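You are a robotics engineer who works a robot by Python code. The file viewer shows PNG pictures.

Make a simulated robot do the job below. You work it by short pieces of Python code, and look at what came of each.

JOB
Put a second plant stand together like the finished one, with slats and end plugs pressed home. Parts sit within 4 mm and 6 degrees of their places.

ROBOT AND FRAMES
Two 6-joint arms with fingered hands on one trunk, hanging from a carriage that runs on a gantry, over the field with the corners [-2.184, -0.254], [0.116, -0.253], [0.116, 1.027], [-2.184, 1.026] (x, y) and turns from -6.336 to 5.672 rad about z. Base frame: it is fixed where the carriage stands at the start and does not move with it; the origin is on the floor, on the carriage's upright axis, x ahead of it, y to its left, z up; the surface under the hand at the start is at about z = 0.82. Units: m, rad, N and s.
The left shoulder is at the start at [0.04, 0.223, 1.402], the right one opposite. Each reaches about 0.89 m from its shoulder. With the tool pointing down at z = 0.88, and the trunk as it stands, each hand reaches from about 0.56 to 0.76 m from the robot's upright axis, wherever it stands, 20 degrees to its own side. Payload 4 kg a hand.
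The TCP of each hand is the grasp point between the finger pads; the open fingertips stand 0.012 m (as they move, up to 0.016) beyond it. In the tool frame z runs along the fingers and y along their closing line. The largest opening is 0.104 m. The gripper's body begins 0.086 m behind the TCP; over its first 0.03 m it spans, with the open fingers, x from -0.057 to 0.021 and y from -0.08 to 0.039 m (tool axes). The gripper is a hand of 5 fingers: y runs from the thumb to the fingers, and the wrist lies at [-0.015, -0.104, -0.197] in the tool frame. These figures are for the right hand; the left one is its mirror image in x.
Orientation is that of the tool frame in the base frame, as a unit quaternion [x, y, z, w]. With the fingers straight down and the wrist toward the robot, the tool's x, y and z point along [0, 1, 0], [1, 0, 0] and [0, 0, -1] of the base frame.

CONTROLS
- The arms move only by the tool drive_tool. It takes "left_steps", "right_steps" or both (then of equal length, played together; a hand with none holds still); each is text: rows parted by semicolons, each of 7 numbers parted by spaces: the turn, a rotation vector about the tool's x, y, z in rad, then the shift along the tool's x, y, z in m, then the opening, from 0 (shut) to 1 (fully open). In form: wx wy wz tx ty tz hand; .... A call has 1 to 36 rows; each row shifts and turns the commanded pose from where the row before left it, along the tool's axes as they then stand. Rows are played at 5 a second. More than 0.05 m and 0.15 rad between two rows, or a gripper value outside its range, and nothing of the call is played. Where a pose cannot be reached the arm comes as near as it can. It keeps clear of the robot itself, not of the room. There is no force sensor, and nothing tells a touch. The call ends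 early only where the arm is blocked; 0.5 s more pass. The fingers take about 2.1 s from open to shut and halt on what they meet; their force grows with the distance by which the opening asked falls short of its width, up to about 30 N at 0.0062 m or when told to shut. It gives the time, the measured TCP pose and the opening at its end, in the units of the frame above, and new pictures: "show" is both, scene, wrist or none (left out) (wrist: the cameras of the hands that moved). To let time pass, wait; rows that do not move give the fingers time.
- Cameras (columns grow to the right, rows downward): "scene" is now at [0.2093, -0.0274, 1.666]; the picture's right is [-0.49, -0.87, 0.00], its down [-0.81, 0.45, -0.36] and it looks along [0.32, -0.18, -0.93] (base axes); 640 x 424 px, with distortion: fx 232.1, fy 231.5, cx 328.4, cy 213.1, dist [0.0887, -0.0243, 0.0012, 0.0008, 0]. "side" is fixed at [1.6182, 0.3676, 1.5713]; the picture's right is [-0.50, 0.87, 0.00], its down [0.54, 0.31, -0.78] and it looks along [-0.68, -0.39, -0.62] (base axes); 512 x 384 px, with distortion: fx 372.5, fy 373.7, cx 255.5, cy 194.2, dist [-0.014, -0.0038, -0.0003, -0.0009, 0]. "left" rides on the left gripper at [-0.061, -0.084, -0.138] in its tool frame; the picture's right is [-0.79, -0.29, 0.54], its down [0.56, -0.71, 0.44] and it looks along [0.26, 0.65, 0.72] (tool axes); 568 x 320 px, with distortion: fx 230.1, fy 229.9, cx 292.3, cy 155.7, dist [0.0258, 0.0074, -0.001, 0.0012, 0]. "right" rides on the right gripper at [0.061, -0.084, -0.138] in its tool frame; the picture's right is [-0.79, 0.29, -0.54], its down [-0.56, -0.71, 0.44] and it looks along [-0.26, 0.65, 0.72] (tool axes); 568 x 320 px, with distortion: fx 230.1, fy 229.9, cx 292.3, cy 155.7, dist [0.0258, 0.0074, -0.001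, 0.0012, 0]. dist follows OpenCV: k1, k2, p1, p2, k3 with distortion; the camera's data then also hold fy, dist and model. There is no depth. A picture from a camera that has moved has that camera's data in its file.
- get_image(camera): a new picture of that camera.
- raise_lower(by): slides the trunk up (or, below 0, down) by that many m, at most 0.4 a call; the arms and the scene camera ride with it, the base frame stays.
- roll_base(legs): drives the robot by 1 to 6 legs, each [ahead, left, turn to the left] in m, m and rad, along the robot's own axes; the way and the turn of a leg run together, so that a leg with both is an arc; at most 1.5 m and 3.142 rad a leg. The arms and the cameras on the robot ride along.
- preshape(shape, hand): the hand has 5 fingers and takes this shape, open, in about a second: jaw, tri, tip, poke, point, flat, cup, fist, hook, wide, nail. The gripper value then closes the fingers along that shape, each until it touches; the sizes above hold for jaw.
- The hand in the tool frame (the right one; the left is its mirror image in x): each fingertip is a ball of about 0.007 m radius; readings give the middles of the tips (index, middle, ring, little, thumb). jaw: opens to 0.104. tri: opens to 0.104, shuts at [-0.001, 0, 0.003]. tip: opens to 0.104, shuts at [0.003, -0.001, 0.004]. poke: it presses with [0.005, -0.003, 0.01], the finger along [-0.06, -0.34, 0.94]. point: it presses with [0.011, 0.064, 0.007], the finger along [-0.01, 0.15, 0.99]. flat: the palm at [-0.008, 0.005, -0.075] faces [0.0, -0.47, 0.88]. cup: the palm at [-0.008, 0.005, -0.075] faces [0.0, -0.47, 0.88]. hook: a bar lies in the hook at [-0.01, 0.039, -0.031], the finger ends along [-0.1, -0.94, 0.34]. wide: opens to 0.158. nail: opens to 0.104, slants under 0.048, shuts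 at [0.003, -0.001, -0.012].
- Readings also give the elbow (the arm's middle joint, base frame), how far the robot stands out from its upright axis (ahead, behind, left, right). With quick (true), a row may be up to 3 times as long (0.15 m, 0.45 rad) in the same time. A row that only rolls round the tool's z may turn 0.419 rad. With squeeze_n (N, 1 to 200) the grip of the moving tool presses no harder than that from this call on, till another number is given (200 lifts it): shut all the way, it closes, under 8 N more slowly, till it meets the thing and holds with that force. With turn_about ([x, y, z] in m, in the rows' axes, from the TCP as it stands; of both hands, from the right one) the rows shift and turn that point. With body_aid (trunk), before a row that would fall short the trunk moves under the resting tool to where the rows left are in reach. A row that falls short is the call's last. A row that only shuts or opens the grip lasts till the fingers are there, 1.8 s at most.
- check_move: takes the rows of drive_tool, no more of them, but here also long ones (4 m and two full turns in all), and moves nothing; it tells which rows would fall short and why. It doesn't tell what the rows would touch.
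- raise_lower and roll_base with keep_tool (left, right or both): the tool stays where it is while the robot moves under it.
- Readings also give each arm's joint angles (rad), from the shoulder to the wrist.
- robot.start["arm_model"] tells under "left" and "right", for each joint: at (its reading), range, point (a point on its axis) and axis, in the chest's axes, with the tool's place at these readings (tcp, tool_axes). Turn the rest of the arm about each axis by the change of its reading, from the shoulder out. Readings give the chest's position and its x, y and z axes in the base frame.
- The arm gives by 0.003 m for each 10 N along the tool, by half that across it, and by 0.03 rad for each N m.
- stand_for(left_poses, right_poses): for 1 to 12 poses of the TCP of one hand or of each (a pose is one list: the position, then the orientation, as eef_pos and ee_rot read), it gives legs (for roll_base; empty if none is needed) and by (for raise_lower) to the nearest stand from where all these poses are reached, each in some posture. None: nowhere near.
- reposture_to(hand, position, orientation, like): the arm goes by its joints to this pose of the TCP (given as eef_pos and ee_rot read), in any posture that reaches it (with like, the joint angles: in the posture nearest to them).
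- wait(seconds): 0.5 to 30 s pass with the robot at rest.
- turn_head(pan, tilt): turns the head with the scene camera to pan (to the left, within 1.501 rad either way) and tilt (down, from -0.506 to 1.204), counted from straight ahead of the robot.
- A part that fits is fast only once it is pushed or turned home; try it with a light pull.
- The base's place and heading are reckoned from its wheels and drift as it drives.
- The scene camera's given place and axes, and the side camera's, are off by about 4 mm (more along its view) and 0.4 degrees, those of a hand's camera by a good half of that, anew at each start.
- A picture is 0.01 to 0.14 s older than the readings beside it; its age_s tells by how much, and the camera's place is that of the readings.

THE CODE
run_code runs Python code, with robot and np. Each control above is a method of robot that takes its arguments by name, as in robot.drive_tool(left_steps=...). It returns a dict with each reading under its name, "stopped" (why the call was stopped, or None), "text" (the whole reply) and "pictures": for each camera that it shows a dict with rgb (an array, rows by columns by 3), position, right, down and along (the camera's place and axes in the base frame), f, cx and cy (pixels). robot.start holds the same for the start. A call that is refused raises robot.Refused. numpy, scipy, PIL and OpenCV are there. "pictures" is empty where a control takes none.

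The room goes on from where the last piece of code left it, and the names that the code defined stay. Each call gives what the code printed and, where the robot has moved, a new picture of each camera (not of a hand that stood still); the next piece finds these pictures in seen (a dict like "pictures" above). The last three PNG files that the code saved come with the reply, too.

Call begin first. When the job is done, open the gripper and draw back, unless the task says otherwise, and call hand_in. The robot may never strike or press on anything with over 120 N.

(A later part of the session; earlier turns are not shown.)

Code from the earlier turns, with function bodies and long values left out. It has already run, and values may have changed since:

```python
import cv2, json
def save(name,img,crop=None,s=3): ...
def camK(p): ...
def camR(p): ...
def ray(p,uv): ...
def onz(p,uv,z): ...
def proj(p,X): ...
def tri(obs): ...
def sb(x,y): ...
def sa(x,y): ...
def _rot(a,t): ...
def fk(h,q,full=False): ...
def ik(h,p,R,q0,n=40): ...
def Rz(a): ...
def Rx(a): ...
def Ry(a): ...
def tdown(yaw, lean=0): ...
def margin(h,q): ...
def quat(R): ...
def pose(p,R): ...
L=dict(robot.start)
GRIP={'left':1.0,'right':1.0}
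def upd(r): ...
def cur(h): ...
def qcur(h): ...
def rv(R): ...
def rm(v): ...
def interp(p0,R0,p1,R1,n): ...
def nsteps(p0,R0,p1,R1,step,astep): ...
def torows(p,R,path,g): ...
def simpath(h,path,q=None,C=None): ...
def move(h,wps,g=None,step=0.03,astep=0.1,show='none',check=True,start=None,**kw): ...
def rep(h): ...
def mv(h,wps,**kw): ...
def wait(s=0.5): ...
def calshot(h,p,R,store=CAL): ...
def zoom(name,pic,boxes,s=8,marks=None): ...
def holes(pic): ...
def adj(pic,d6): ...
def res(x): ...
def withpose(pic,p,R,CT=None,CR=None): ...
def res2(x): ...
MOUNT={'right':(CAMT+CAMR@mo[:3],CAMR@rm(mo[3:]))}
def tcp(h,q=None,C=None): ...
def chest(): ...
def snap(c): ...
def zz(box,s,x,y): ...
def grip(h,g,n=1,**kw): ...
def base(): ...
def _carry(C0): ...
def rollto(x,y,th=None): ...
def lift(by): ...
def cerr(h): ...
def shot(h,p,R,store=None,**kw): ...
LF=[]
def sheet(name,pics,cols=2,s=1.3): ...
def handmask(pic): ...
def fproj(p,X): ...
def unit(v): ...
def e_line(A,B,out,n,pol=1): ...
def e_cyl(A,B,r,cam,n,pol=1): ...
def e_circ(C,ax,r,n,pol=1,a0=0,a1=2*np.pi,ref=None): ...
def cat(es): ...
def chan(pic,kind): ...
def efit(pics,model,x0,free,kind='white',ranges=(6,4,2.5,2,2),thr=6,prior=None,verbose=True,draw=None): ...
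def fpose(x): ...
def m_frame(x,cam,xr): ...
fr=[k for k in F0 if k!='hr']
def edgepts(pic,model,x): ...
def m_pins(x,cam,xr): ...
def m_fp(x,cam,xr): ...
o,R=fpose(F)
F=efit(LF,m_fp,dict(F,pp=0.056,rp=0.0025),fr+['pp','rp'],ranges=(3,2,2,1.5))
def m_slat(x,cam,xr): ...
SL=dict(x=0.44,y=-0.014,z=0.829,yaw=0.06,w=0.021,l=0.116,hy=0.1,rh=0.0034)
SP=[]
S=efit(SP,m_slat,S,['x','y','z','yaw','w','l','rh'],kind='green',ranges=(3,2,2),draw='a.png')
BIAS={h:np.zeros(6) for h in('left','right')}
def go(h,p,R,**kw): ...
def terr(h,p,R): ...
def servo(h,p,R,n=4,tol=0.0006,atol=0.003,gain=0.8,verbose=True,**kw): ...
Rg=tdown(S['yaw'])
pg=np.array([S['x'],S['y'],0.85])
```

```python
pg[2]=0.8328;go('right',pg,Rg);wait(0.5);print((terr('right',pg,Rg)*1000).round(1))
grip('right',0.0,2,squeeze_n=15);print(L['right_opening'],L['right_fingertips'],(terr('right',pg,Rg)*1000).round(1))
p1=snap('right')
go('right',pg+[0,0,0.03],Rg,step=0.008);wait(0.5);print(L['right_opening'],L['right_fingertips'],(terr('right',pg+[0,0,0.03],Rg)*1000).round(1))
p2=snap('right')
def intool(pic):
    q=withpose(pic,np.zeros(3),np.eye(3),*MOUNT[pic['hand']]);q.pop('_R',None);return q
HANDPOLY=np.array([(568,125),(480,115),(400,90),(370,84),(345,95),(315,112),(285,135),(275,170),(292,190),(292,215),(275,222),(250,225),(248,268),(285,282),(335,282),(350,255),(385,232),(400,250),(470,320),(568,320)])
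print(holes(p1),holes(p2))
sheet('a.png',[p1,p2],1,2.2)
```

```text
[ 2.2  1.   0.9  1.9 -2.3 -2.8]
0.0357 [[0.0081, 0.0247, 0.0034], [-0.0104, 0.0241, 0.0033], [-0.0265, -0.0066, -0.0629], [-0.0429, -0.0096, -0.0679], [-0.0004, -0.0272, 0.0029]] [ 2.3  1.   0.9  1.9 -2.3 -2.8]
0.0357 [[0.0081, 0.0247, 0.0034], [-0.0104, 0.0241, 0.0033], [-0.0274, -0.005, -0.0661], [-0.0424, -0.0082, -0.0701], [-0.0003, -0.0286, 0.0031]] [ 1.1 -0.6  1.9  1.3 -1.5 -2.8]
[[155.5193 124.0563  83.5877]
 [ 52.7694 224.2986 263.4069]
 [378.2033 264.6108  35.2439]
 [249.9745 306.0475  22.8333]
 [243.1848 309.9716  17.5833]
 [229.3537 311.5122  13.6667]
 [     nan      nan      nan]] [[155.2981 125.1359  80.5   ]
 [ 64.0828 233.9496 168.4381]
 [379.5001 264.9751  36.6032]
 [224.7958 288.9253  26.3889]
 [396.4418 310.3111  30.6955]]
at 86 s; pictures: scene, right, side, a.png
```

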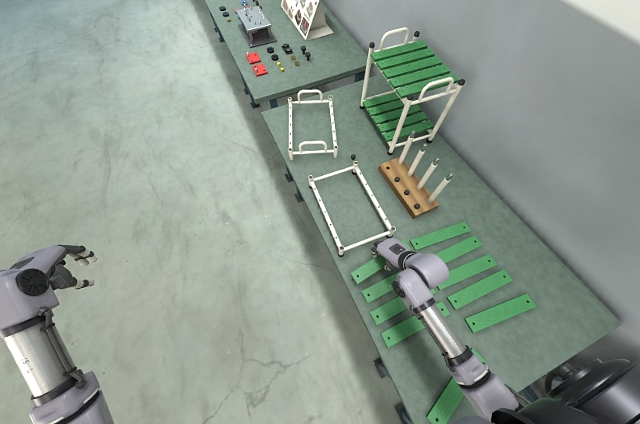

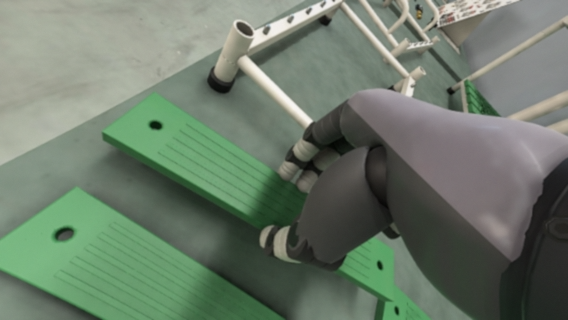

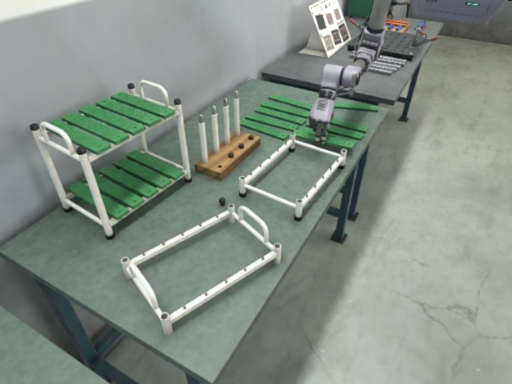

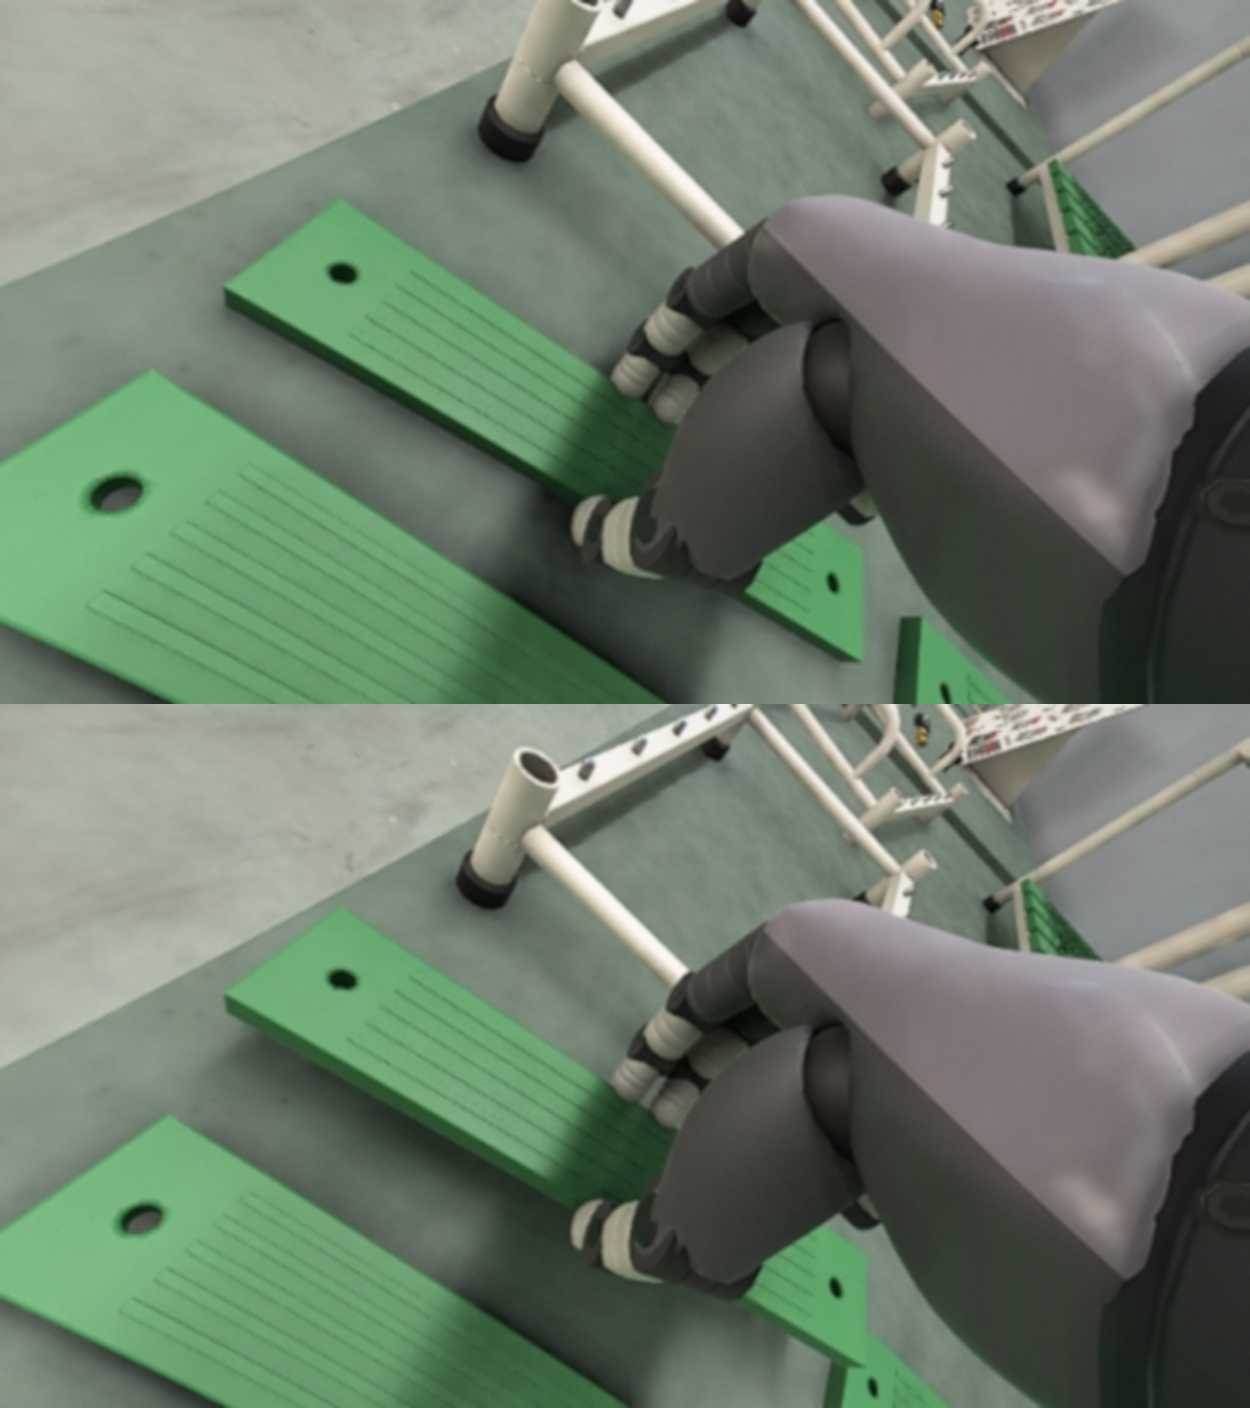

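```python
def inhand(pic):
    q=withpose(pic,np.zeros(3),tdown(0),*MOUNT[pic['hand']]);q.pop('_R',None);return q
SL.update(w=0.0212,l=0.1162,rh=0.003,z=0.8305)
S1=efit([p1],m_slat,dict(SL,x=S['x'],y=S['y'],yaw=S['yaw'],pitch=0,roll=0),['x','y','z','yaw','pitch','roll'],kind='green',ranges=(5,3,2,2))
H0=dict(SL,x=-0.001,y=0,z=-0.003,yaw=0,pitch=0,roll=0)
for p in(p1,p2):
    H=efit([inhand(p)],m_slat,H0,['x','y','z','yaw','pitch','roll'],kind='green',ranges=(6,4,2,2),draw='a.png')
    o,R=fpose(H);print(fproj(inhand(p),np.array([o+R@[0,.1,0],o+R@[0,-.1,0]])))
def pinpose(F,k):
    o,R=fpose(F);return o+R@np.array([k*F['pp'],0,-F['dr']]),R
def tool_for(H,po,Ro):
    """tool pose that puts the held thing (pose H in the level hand frame) at po,Ro"""
    o,R=fpose(H);W=Ro@R.T;return po-W@o,W@tdown(0)
for k in range(-2,3):
    pp,Rp=pinpose(F,k);pt,Rt=tool_for(H,pp+[0,0,0.01],Rp)
    print(k,pt,simpath('right',[(pt,Rt)]))
```

```text
{'x': 0.4373, 'y': -0.0145, 'z': 0.8294, 'yaw': 0.1141, 'pitch': 0.0015, 'roll': -0.0014} n 99 mad 0.11
{'x': -0.0009, 'y': -0.0006, 'z': -0.0042, 'yaw': 0.0011, 'pitch': 0.004, 'roll': -0.0031} n 99 mad 0.11
[[155.7841 123.7991]
 [378.3878 264.6803]]
{'x': -0.001, 'y': -0.0005, 'z': -0.0043, 'yaw': -0.0017, 'pitch': -0.0034, 'roll': -0.0177} n 96 mad 0.14
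[[155.4881 124.9423]
 [379.5787 265.0098]]
-2 [ 0.5685 -0.0088  0.8857] [(array([-0.0472,  0.0332,  1.7914, -0.0013, -1.1021,  0.0868]), True)]
-1 [ 0.6244 -0.0124  0.8857] [(array([ 0.1155,  0.0387,  1.607 ,  0.0076, -1.0804,  0.081 ]), True)]
0 [ 0.6802 -0.016   0.8857] [(array([ 0.2846,  0.0417,  1.3852,  0.0144, -1.0276,  0.0723]), True)]
1 [ 0.7361 -0.0196  0.8857] [(array([ 0.4723,  0.0429,  1.1049,  0.0193, -0.9349,  0.0609]), True)]
2 [ 0.792  -0.0232  0.8857] [(array([ 0.7215,  0.0428,  0.6795,  0.0231, -0.7587,  0.045 ]), True)]
at 86 s; pictures: a.png
```

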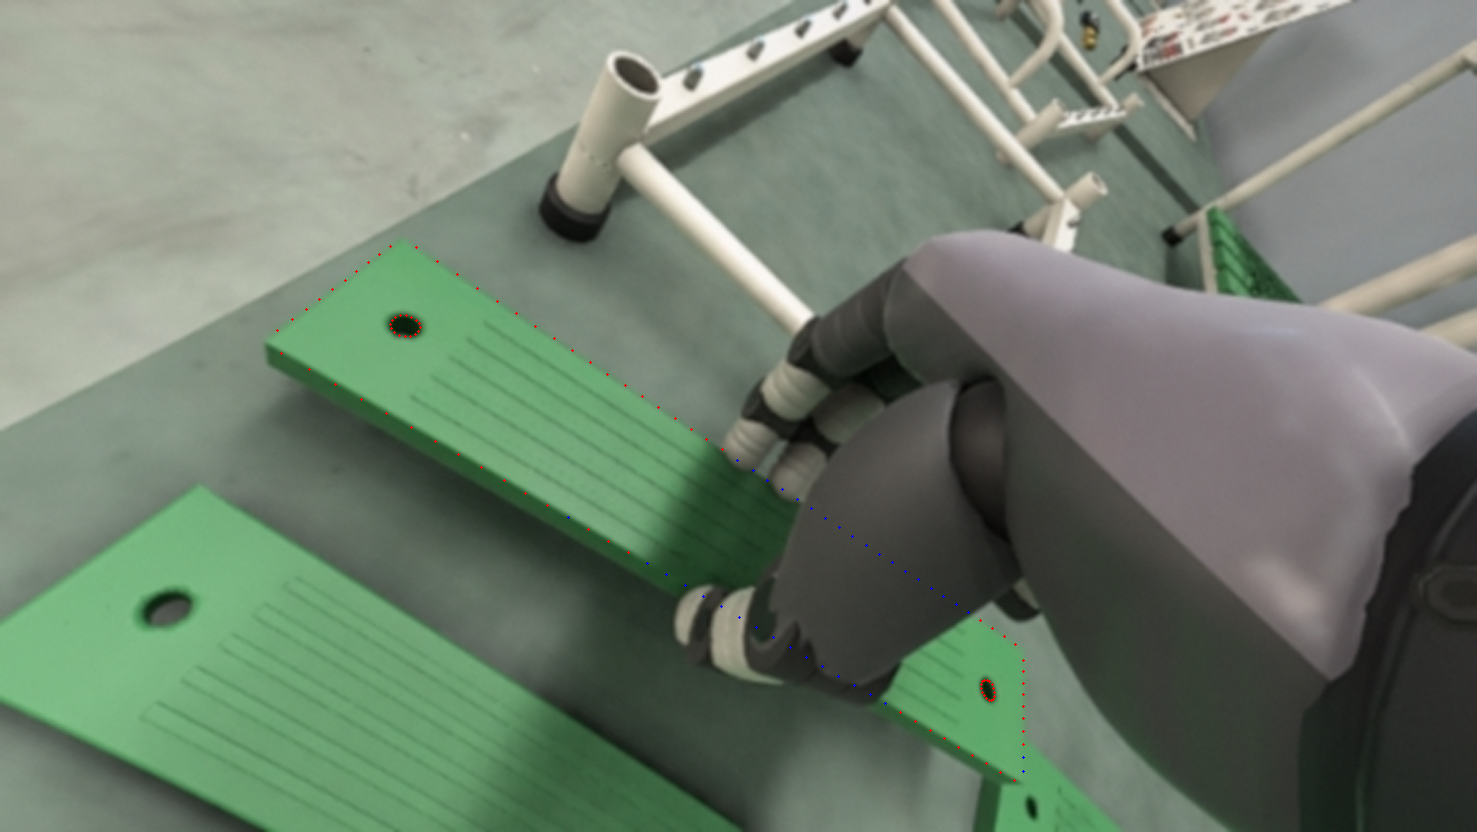

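```python
def greenmask(pic):
    im=pic['rgb'].astype(np.float32);g=im[...,1]-0.5*(im[...,0]+im[...,2])
    m=((g>24)|((g>0.3*im[...,1])&(g>10))).astype(np.uint8);m=cv2.morphologyEx(m,cv2.MORPH_CLOSE,np.ones((13,13),np.uint8))
    return cv2.dilate(m,np.ones((7,7),np.uint8))
def fitframe(pic,F,ranges=(4,2.5,2,1.5),zsd=0.0005,free=('x','y','z','yaw'),**kw):
    q=dict(pic);q['mask']=greenmask(pic)
    return efit([q],m_fp,F,list(free),ranges=ranges,prior={'z':zsd},**kw)
def fitheld(pic,H,ranges=(3,2,2),**kw):
    return efit([inhand(pic)],m_slat,H,['x','y','z','yaw','pitch','roll'],kind='green',ranges=ranges,prior={'pitch':0.02},**kw)
def holeerr(pic,H,F,k):
    pt,Rt=pic['tcp'];W=Rt@tdown(0).T;o,R=fpose(H);pp,Rp=pinpose(F,k)
    return np.array([Rp.T@(pt+W@(o+R@[0,s*.1,-0.0095])-(pp+Rp@[0,s*.1,0])) for s in(1,-1)])*1000
def slat_target(H,F,k,gap):
    pp,Rp=pinpose(F,k);return tool_for(H,pp+[0,0,0.0095+gap],Rp)
k=2
pt,Rt=slat_target(H,F,k,0.025)
go('right',[pg[0],pg[1],0.93],Rg,step=0.02)
go('right',[pt[0],pt[1],0.93],Rt,step=0.025)
servo('right',pt,Rt,n=2,step=0.01)
p3=snap('right');H=fitheld(p3,H);F1=fitframe(p3,F,draw='a.png');print(holeerr(p3,H,F1,k))
```

```text
servo [0.6 0.7 0.9 1.9 3.2 5.3]
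 servo [-0.  -1.2  0.4 -3.2 -4.8 -4.6]
{'x': -0.0012, 'y': -0.0005, 'z': -0.0046, 'yaw': -0.0042, 'pitch': -0.0036, 'roll': -0.0176} n 89 mad 0.14
{'x': 0.6794, 'y': -0.0169, 'z': 0.8889, 'yaw': -0.0629} n 46 mad 0.13
[[ 0.5231 -0.9205 25.8645]
 [-1.1515 -0.9128 26.3932]]
at 93 s; pictures: scene, right, side, a.png
```

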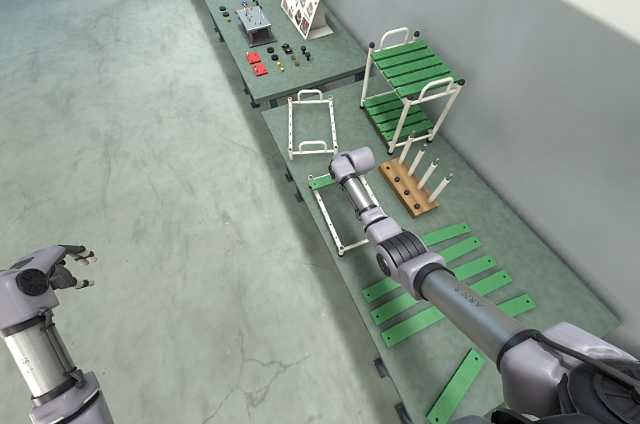

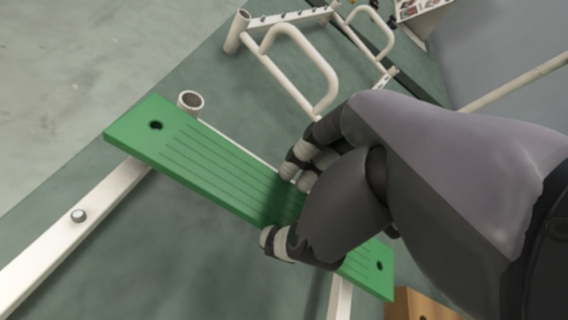

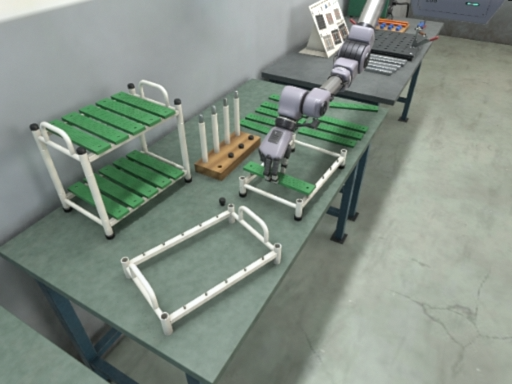

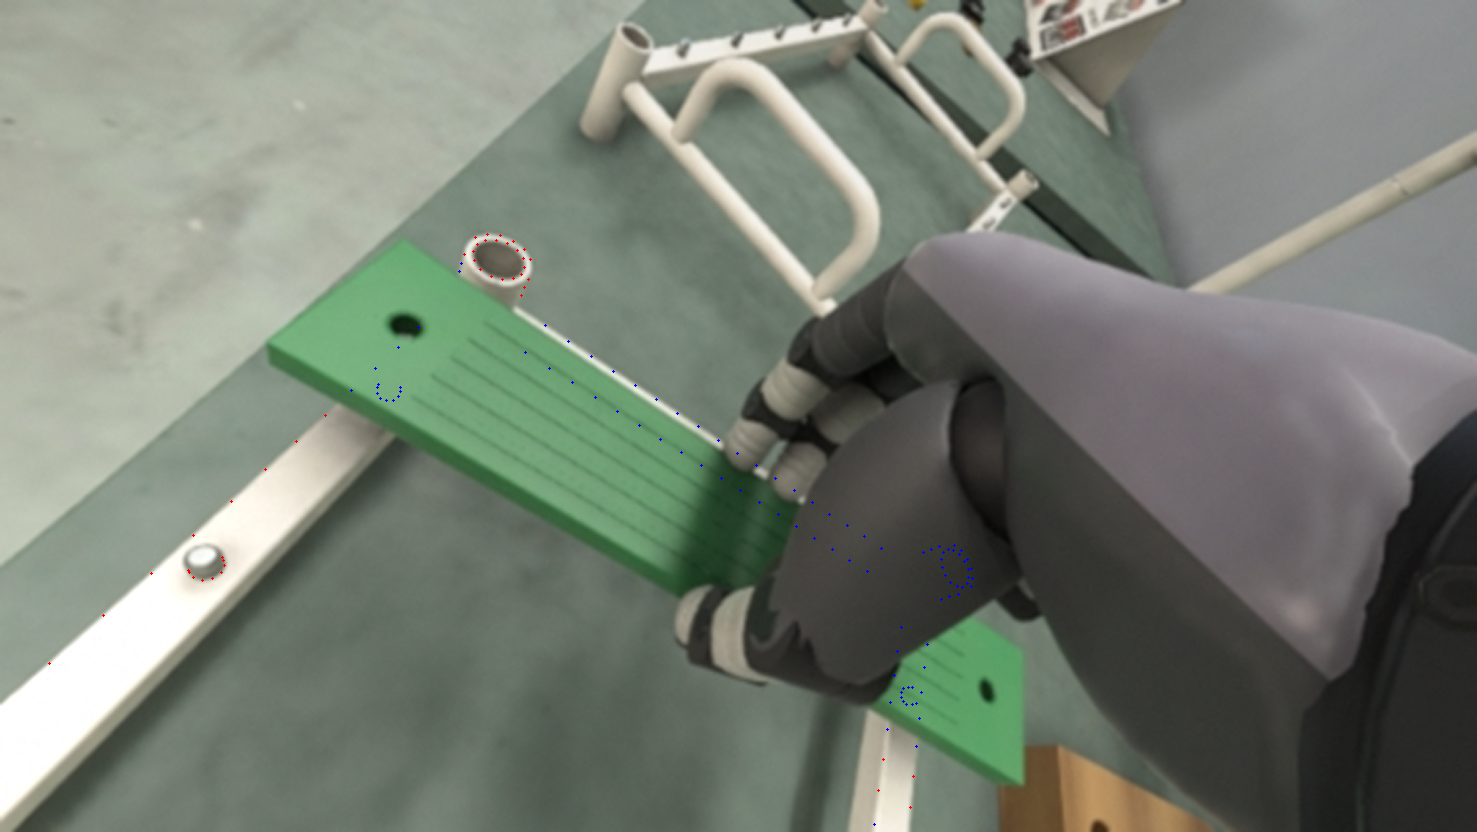

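```python
def herr(H,F,k,h='right'): return holeerr({'tcp':tcp(h)},H,F,k)
def slat_down(H,F,k,gaps,h='right',gain=0.4,gfree=0.0095):
    for gap in gaps:
        pt,Rt=slat_target(H,F,k,gap);go(h,pt,Rt,step=0.004);wait(0.5)
        e=terr(h,pt,Rt);he=herr(H,F,k,h);print('gap %.4f'%gap,he.round(1).tolist(),(e*1000).round(1))
        if gap>gfree: BIAS[h]-=gain*e
        elif e[2]>0.0028: print('contact');break
    return he
def slat_align(H,F,k,h='right',gap=0.012,tol=0.7,n=8):
    for i in range(n):
        pt,Rt=slat_target(H,F,k,gap)
        if i: go(h,pt+[0,0,0.005],Rt,step=0.005)
        go(h,pt,Rt,step=0.003);wait(0.5)
        e=terr(h,pt,Rt);he=herr(H,F,k,h);print(' align',he.round(1).tolist(),(e*1000).round(1))
        if np.abs(he[:,:2]).max()<tol and np.abs(he[:,2]-gap*1000).max()<1.2: return True
        BIAS[h]-=0.6*e
    return False
F1=dict(F1,z=0.8895)
ok=slat_align(H,F1,k)
if ok: slat_down(H,F1,k,[0.009,0.007,0.005,0.003])
p4=snap('right');H4=fitheld(p4,H);F4=fitframe(p4,F1);print(holeerr(p4,H4,F4,k))
zoom('a.png',p4,[(90,70,230,190),(320,220,420,320)],7)
```

```text
align [[1.0, -1.3, 12.6], [-0.7, -1.2, 12.9]] [ 0.  -1.2  0.7 -1.9 -5.9 -8.4]
 align [[0.3, -0.9, 12.1], [0.3, -0.9, 11.7]] [ 0.3 -0.9 -0.1  2.   3.  -0. ]
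 align [[0.4, 0.3, 12.4], [0.5, 0.3, 12.2]] [0.5 0.2 0.3 1.1 1.1 1. ]
gap 0.0090 [[-0.1, 0.2, 9.2], [0.2, 0.2, 8.9]] [0.1 0.2 0.1 1.5 1.1 1.2]
gap 0.0070 [[0.3, -0.0, 6.8], [0.7, -0.0, 6.7]] [ 0.6 -0.1 -0.2  0.5  2.1  2.2]
gap 0.0050 [[0.6, -0.2, 5.6], [1.0, -0.2, 5.5]] [ 0.8 -0.2  0.6  0.5  1.1  1.9]
gap 0.0030 [[-0.9, -0.4, 2.5], [-0.6, -0.4, 2.5]] [-0.7 -0.3 -0.5  0.4  3.1  1.8]
{'x': -0.001, 'y': -0.0004, 'z': -0.0047, 'yaw': -0.005, 'pitch': -0.0131, 'roll': -0.0271} n 91 mad 0.18
{'x': 0.6793, 'y': -0.017, 'z': 0.8888, 'yaw': -0.0629} n 59 mad 0.21
[[-0.5167 -0.2566  2.0641]
 [-0.3624 -0.248   3.9196]]
at 103 s; pictures: scene, right, side, a.png
```

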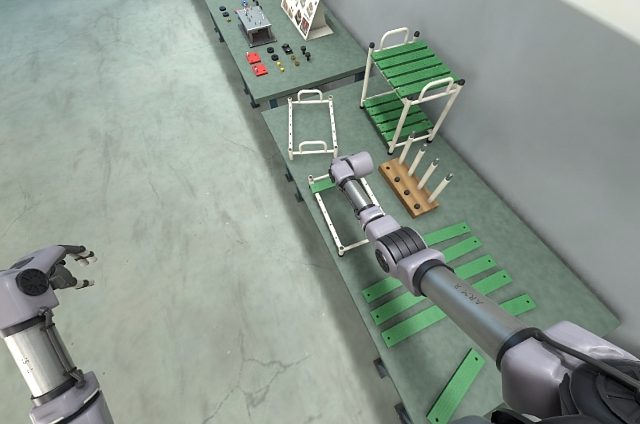

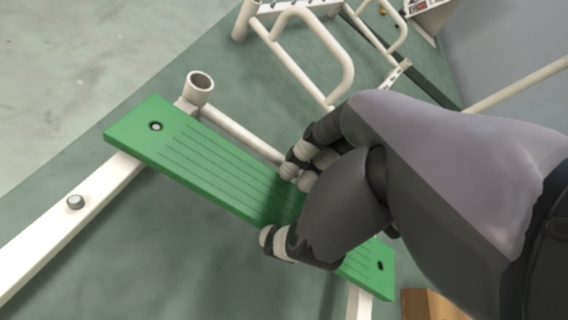

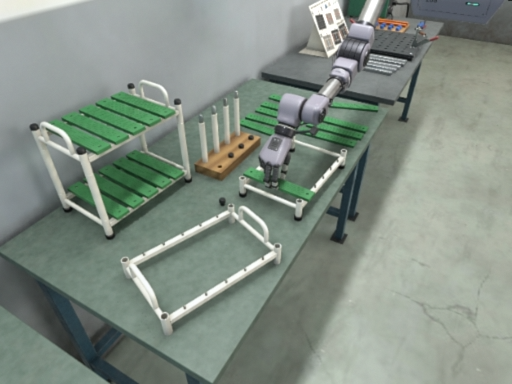

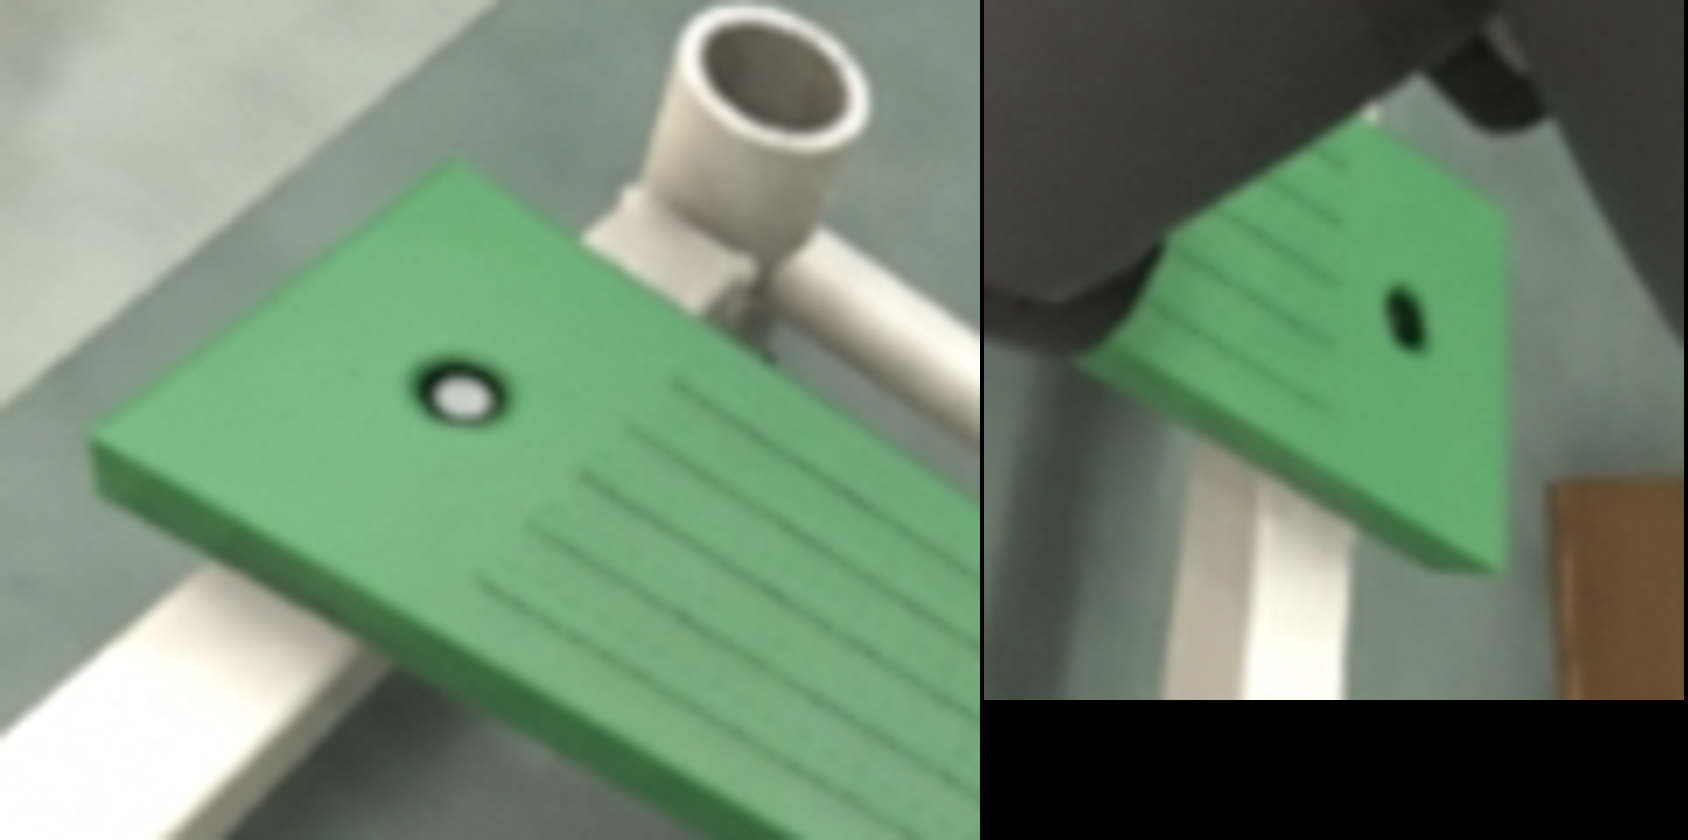

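```python
slat_down(H,F1,k,[0.001,-0.001])
p5=snap('right');H5=fitheld(p5,H4);print(holeerr(p5,H5,F4,k))
grip('right',0.5,2);print(L['right_opening'])
def slat_on(pic,F,k,**kw):
    pp,Rp=pinpose(F,k)
    pics=pic if isinstance(pic,list) else [pic]
    s=efit(pics,m_slat,dict(SL,x=pp[0],y=pp[1],z=pp[2]+0.011,yaw=F['yaw'],pitch=0,roll=0),['x','y','z','yaw','roll','pitch'],kind='green',ranges=(4,2.5,2,1.5),prior={'pitch':0.02},verbose=False,**kw)
    o,R=fpose(s);e=np.array([Rp.T@(o+R@[0,sg*.1,-0.0095]-(pp+Rp@[0,sg*.1,0])) for sg in(1,-1)])*1000
    print('slat',k,'holes',e.round(1).tolist(),'pitch %.3f'%s['pitch'],'n',s['_n'],'mad %.2f'%s['_mad']);return e
p6=snap('right');slat_on(p6,F4,k)
pt,Rt=slat_target(H,F1,k,0.03);go('right',pt,Rt,step=0.01);wait(0.5)
p7=snap('right');slat_on(p7,F4,k)
zoom('a.png',p6,[(90,70,230,190),(320,220,420,320)],6)
```

```text
gap 0.0010 [[-0.7, 0.4, 1.6], [-0.6, 0.4, 1.4]] [-0.6  0.4  0.5  1.4  3.1  0.8]
gap -0.0010 [[0.7, 0.5, 1.2], [0.8, 0.5, 0.9]] [0.8 0.4 2.  1.5 1.1 0.3]
{'x': -0.0015, 'y': -0.0004, 'z': -0.0046, 'yaw': -0.0044, 'pitch': -0.0148, 'roll': -0.0202} n 96 mad 0.17
[[0.5772 0.6234 1.6009]
 [0.5526 0.6236 1.8381]]
0.0522
slat 2 holes [[0.4, 0.7, 1.2], [0.5, 0.7, 1.6]] pitch -0.008 n 91 mad 0.15
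slat 2 holes [[0.7, 0.9, 1.9], [0.6, 0.9, 1.7]] pitch -0.017 n 98 mad 0.15
at 108 s; pictures: scene, right, side, a.png
```

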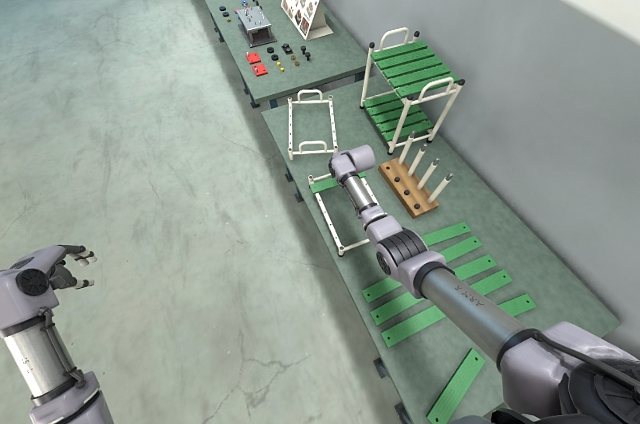

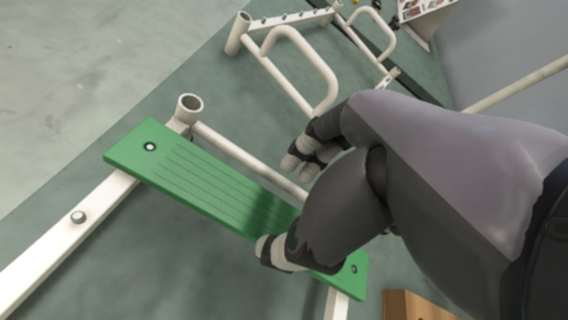

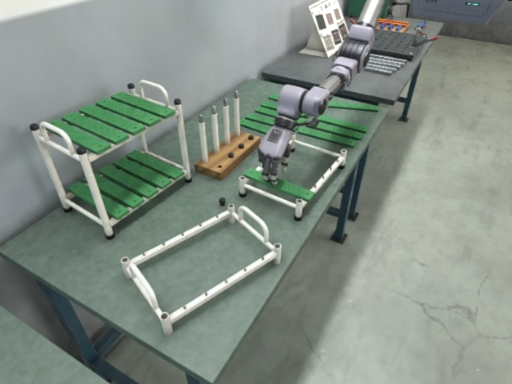

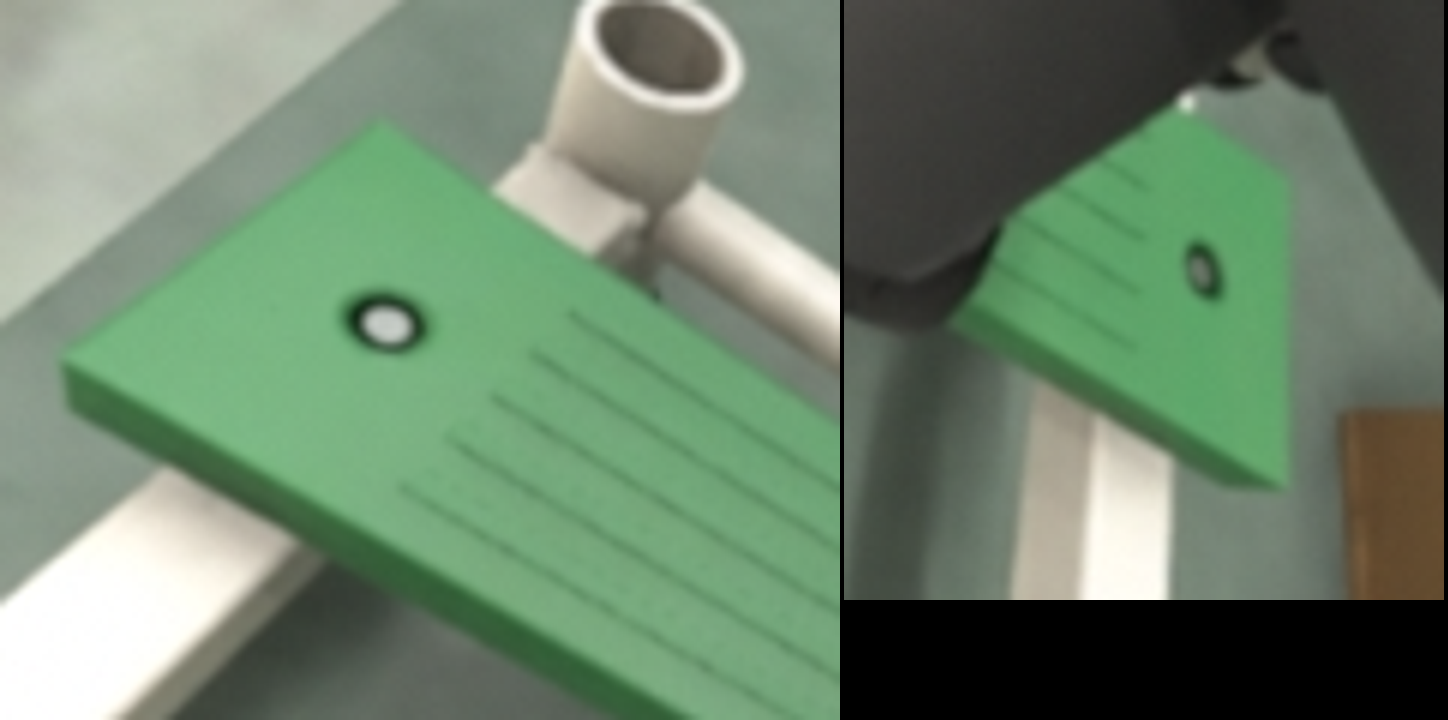

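```python
go('right',pt+[0,0,0.02],Rt,step=0.01)
upd(robot.preshape(shape='poke',hand='right'));GRIP['right']=1.0
print(L['right_opening'],L['right_fingertips'])
POKE=np.array([0.005,-0.003,0.01])
def press(h,P,R,overs,tipoff=POKE,verbose=True,pics=None):
    P=np.array(P,float);pt=P-R@tipoff
    go(h,pt+[0,0,0.02],R,step=0.02);servo(h,pt+[0,0,0.008],R,n=2,gain=0.7,verbose=False,step=0.008)
    for ov in overs:
        r=go(h,pt-[0,0,ov],R,step=0.003);wait(0.5)
        e=terr(h,pt,R)
        if verbose: print(' over %.0f'%(ov*1000),'pos',(e*1000).round(1),'tip',L[h+'_fingertips'][0])
        if pics is not None: pics.append(snap(h))
        if r.get('stopped'): break
    go(h,pt+[0,0,0.02],R,step=0.006)
pp,Rp=pinpose(F1,k);PP=[]
press('right',pp+Rp@[0,0.089,0.0105],tdown(F1['yaw']),[0,0.002,0.004,0.006,0.008,0.010,0.012],pics=PP)
zoom('a.png',PP[0],[(180,100,380,280)],5);zoom('b.png',PP[-1],[(180,100,380,280)],5)
```

```text
0.0 [[0.0062, 0.0017, 0.004], [-0.0097, -0.0038, -0.0419], [-0.0268, -0.0074, -0.0501], [-0.0415, -0.0102, -0.0567], [0.0119, -0.0006, -0.0372]]
 over 0 pos [ 2.1  0.6  1.8  1.9 -3.6 -0.9] tip [0.0047, -0.0014, 0.0032]
 over 2 pos [ 2.5  1.   0.5  3.2 -3.6 -0.8] tip [0.0048, -0.0011, 0.0031]
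 over 4 pos [ 3.8  1.3  0.2  6.4 -5.2 -0.1] tip [0.0049, -0.0031, 0.0016]
 over 6 pos [ 4.2  1.5 -0.4  7.4 -4.3 -0.3] tip [0.0046, -0.0034, 0.0022]
 over 8 pos [ 4.5  2.  -0.1  7.8 -3.9  2.4] tip [0.0054, -0.003, 0.0027]
 over 10 pos [ 6.8  1.1 -0.3  9.  -7.9  0.9] tip [0.0041, -0.0035, 0.0003]
 over 12 pos [ 6.8  0.3 -3.6  7.4 -8.6  0.3] tip [0.0049, -0.0053, 0.0]
at 125 s; pictures: scene, right, side, a.png, b.png
```

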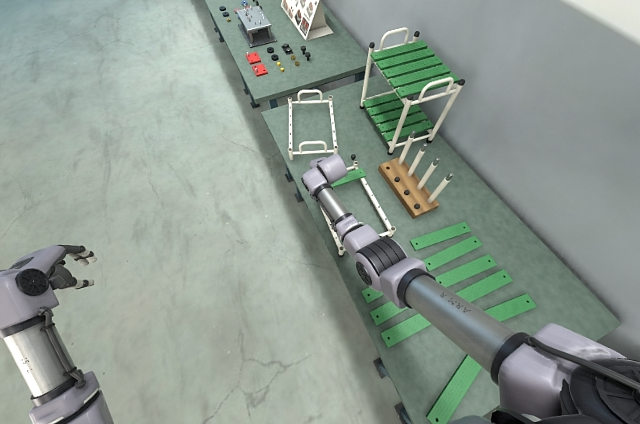

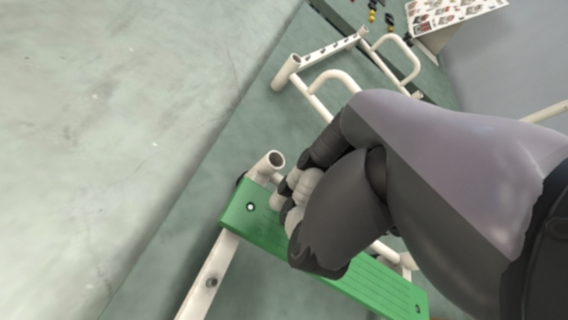

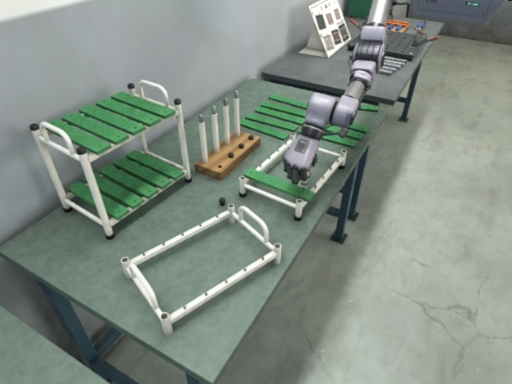

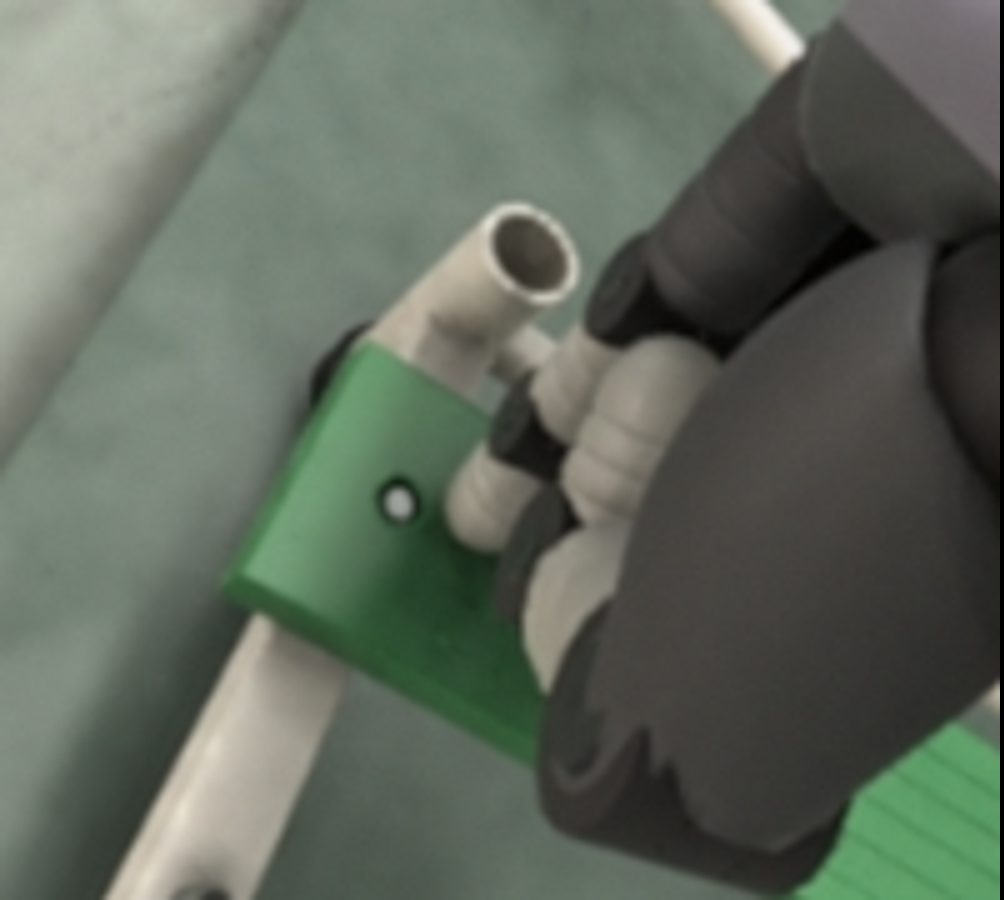

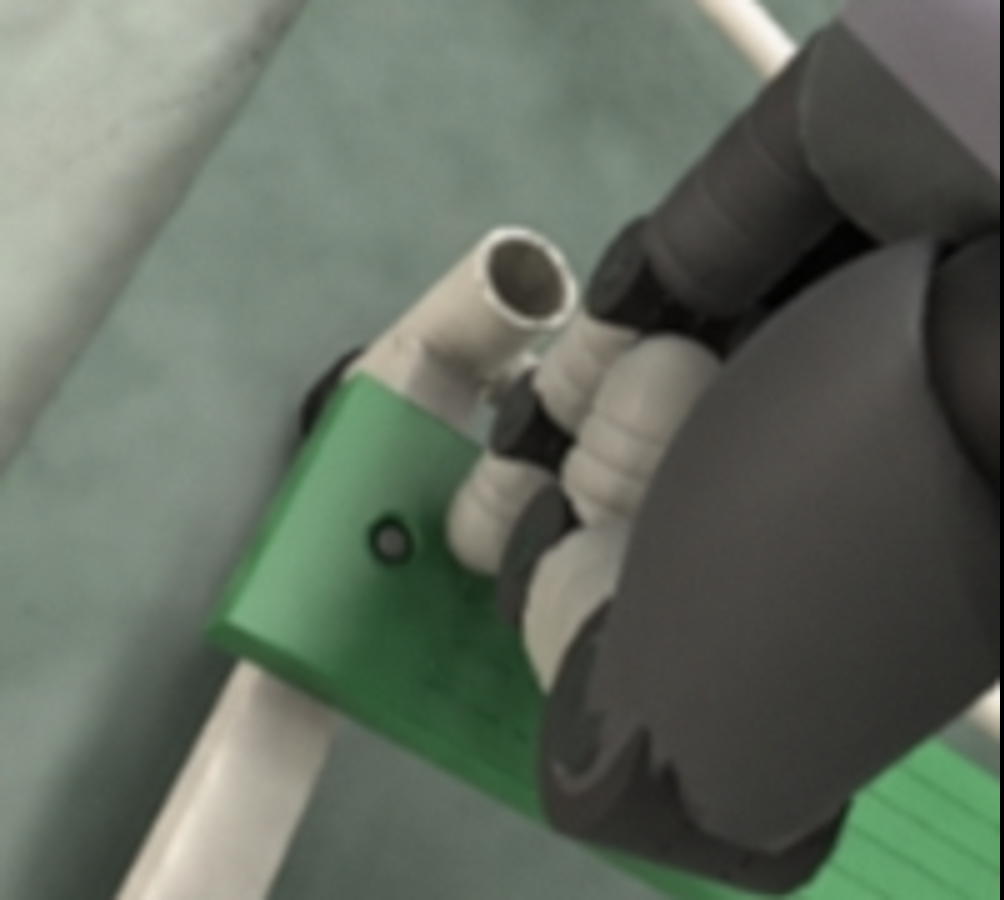

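```python
POKE=np.array([0.006,0.001,0.011])
go('right',tcp('right')[0]+[0,0,0.01],tdown(F1['yaw']))
press('right',pp+Rp@[0,-0.089,0.0105],tdown(F1['yaw']),[0,0.004,0.008,0.011])
go('right',tcp('right')[0]+[0,0,0.02],tdown(F1['yaw']))
go('right',pt+[0,0,0.02],Rt);upd(robot.preshape(shape='tri',hand='right'));grip('right',0.55)
servo('right',*p7['tcp'],n=3,gain=0.6)
p8=snap('right')
for p in(p7,p8):
    Fx=fitframe(p,F4,zsd=0.003);slat_on(p,Fx,k)
im=[cv2.resize(p['rgb'][90:200,90:240],None,fx=5,fy=5,interpolation=cv2.INTER_CUBIC) for p in(p7,p8)]+[cv2.resize(p['rgb'][210:320,280:430],None,fx=5,fy=5,interpolation=cv2.INTER_CUBIC) for p in(p7,p8)]
sheet('a.png',im,2,1)
```

```text
over 0 pos [ 2.9  0.2  0.4  3.8 -2.7 -1.8] tip [0.0045, -0.0025, 0.0022]
 over 4 pos [ 3.1 -0.5 -0.7 -0.9 -4.  -0.7] tip [0.0051, -0.0031, 0.0018]
 over 8 pos [ 6.   0.7 -0.8  5.1 -8.7 -0. ] tip [0.0055, -0.0048, 0.0009]
 over 11 pos [  8.7   0.5  -1.8   2.9 -12.7  -0.8] tip [0.0047, -0.0047, -0.0002]
 servo [-0.9  1.2 -1.2 -6.  -5.8  2.5]
 servo [-0.1  1.8 -0.8  0.5  0.   2.6]
 servo [-0.2 -1.1 -0.5 -2.3  2.   2.2]
{'x': 0.6804, 'y': -0.0161, 'z': 0.8896, 'yaw': -0.062} n 65 mad 0.14
slat 2 holes [[-0.2, -0.1, 1.1], [-0.5, -0.1, 0.9]] pitch -0.017 n 98 mad 0.15
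{'x': 0.6788, 'y': -0.0172, 'z': 0.8887, 'yaw': -0.0618} n 65 mad 0.18
slat 2 holes [[-3.2, -1.4, 6.1], [0.5, -1.3, -0.3]] pitch -0.075 n 104 mad 0.46
at 146 s; pictures: scene, right, side, a.png
```

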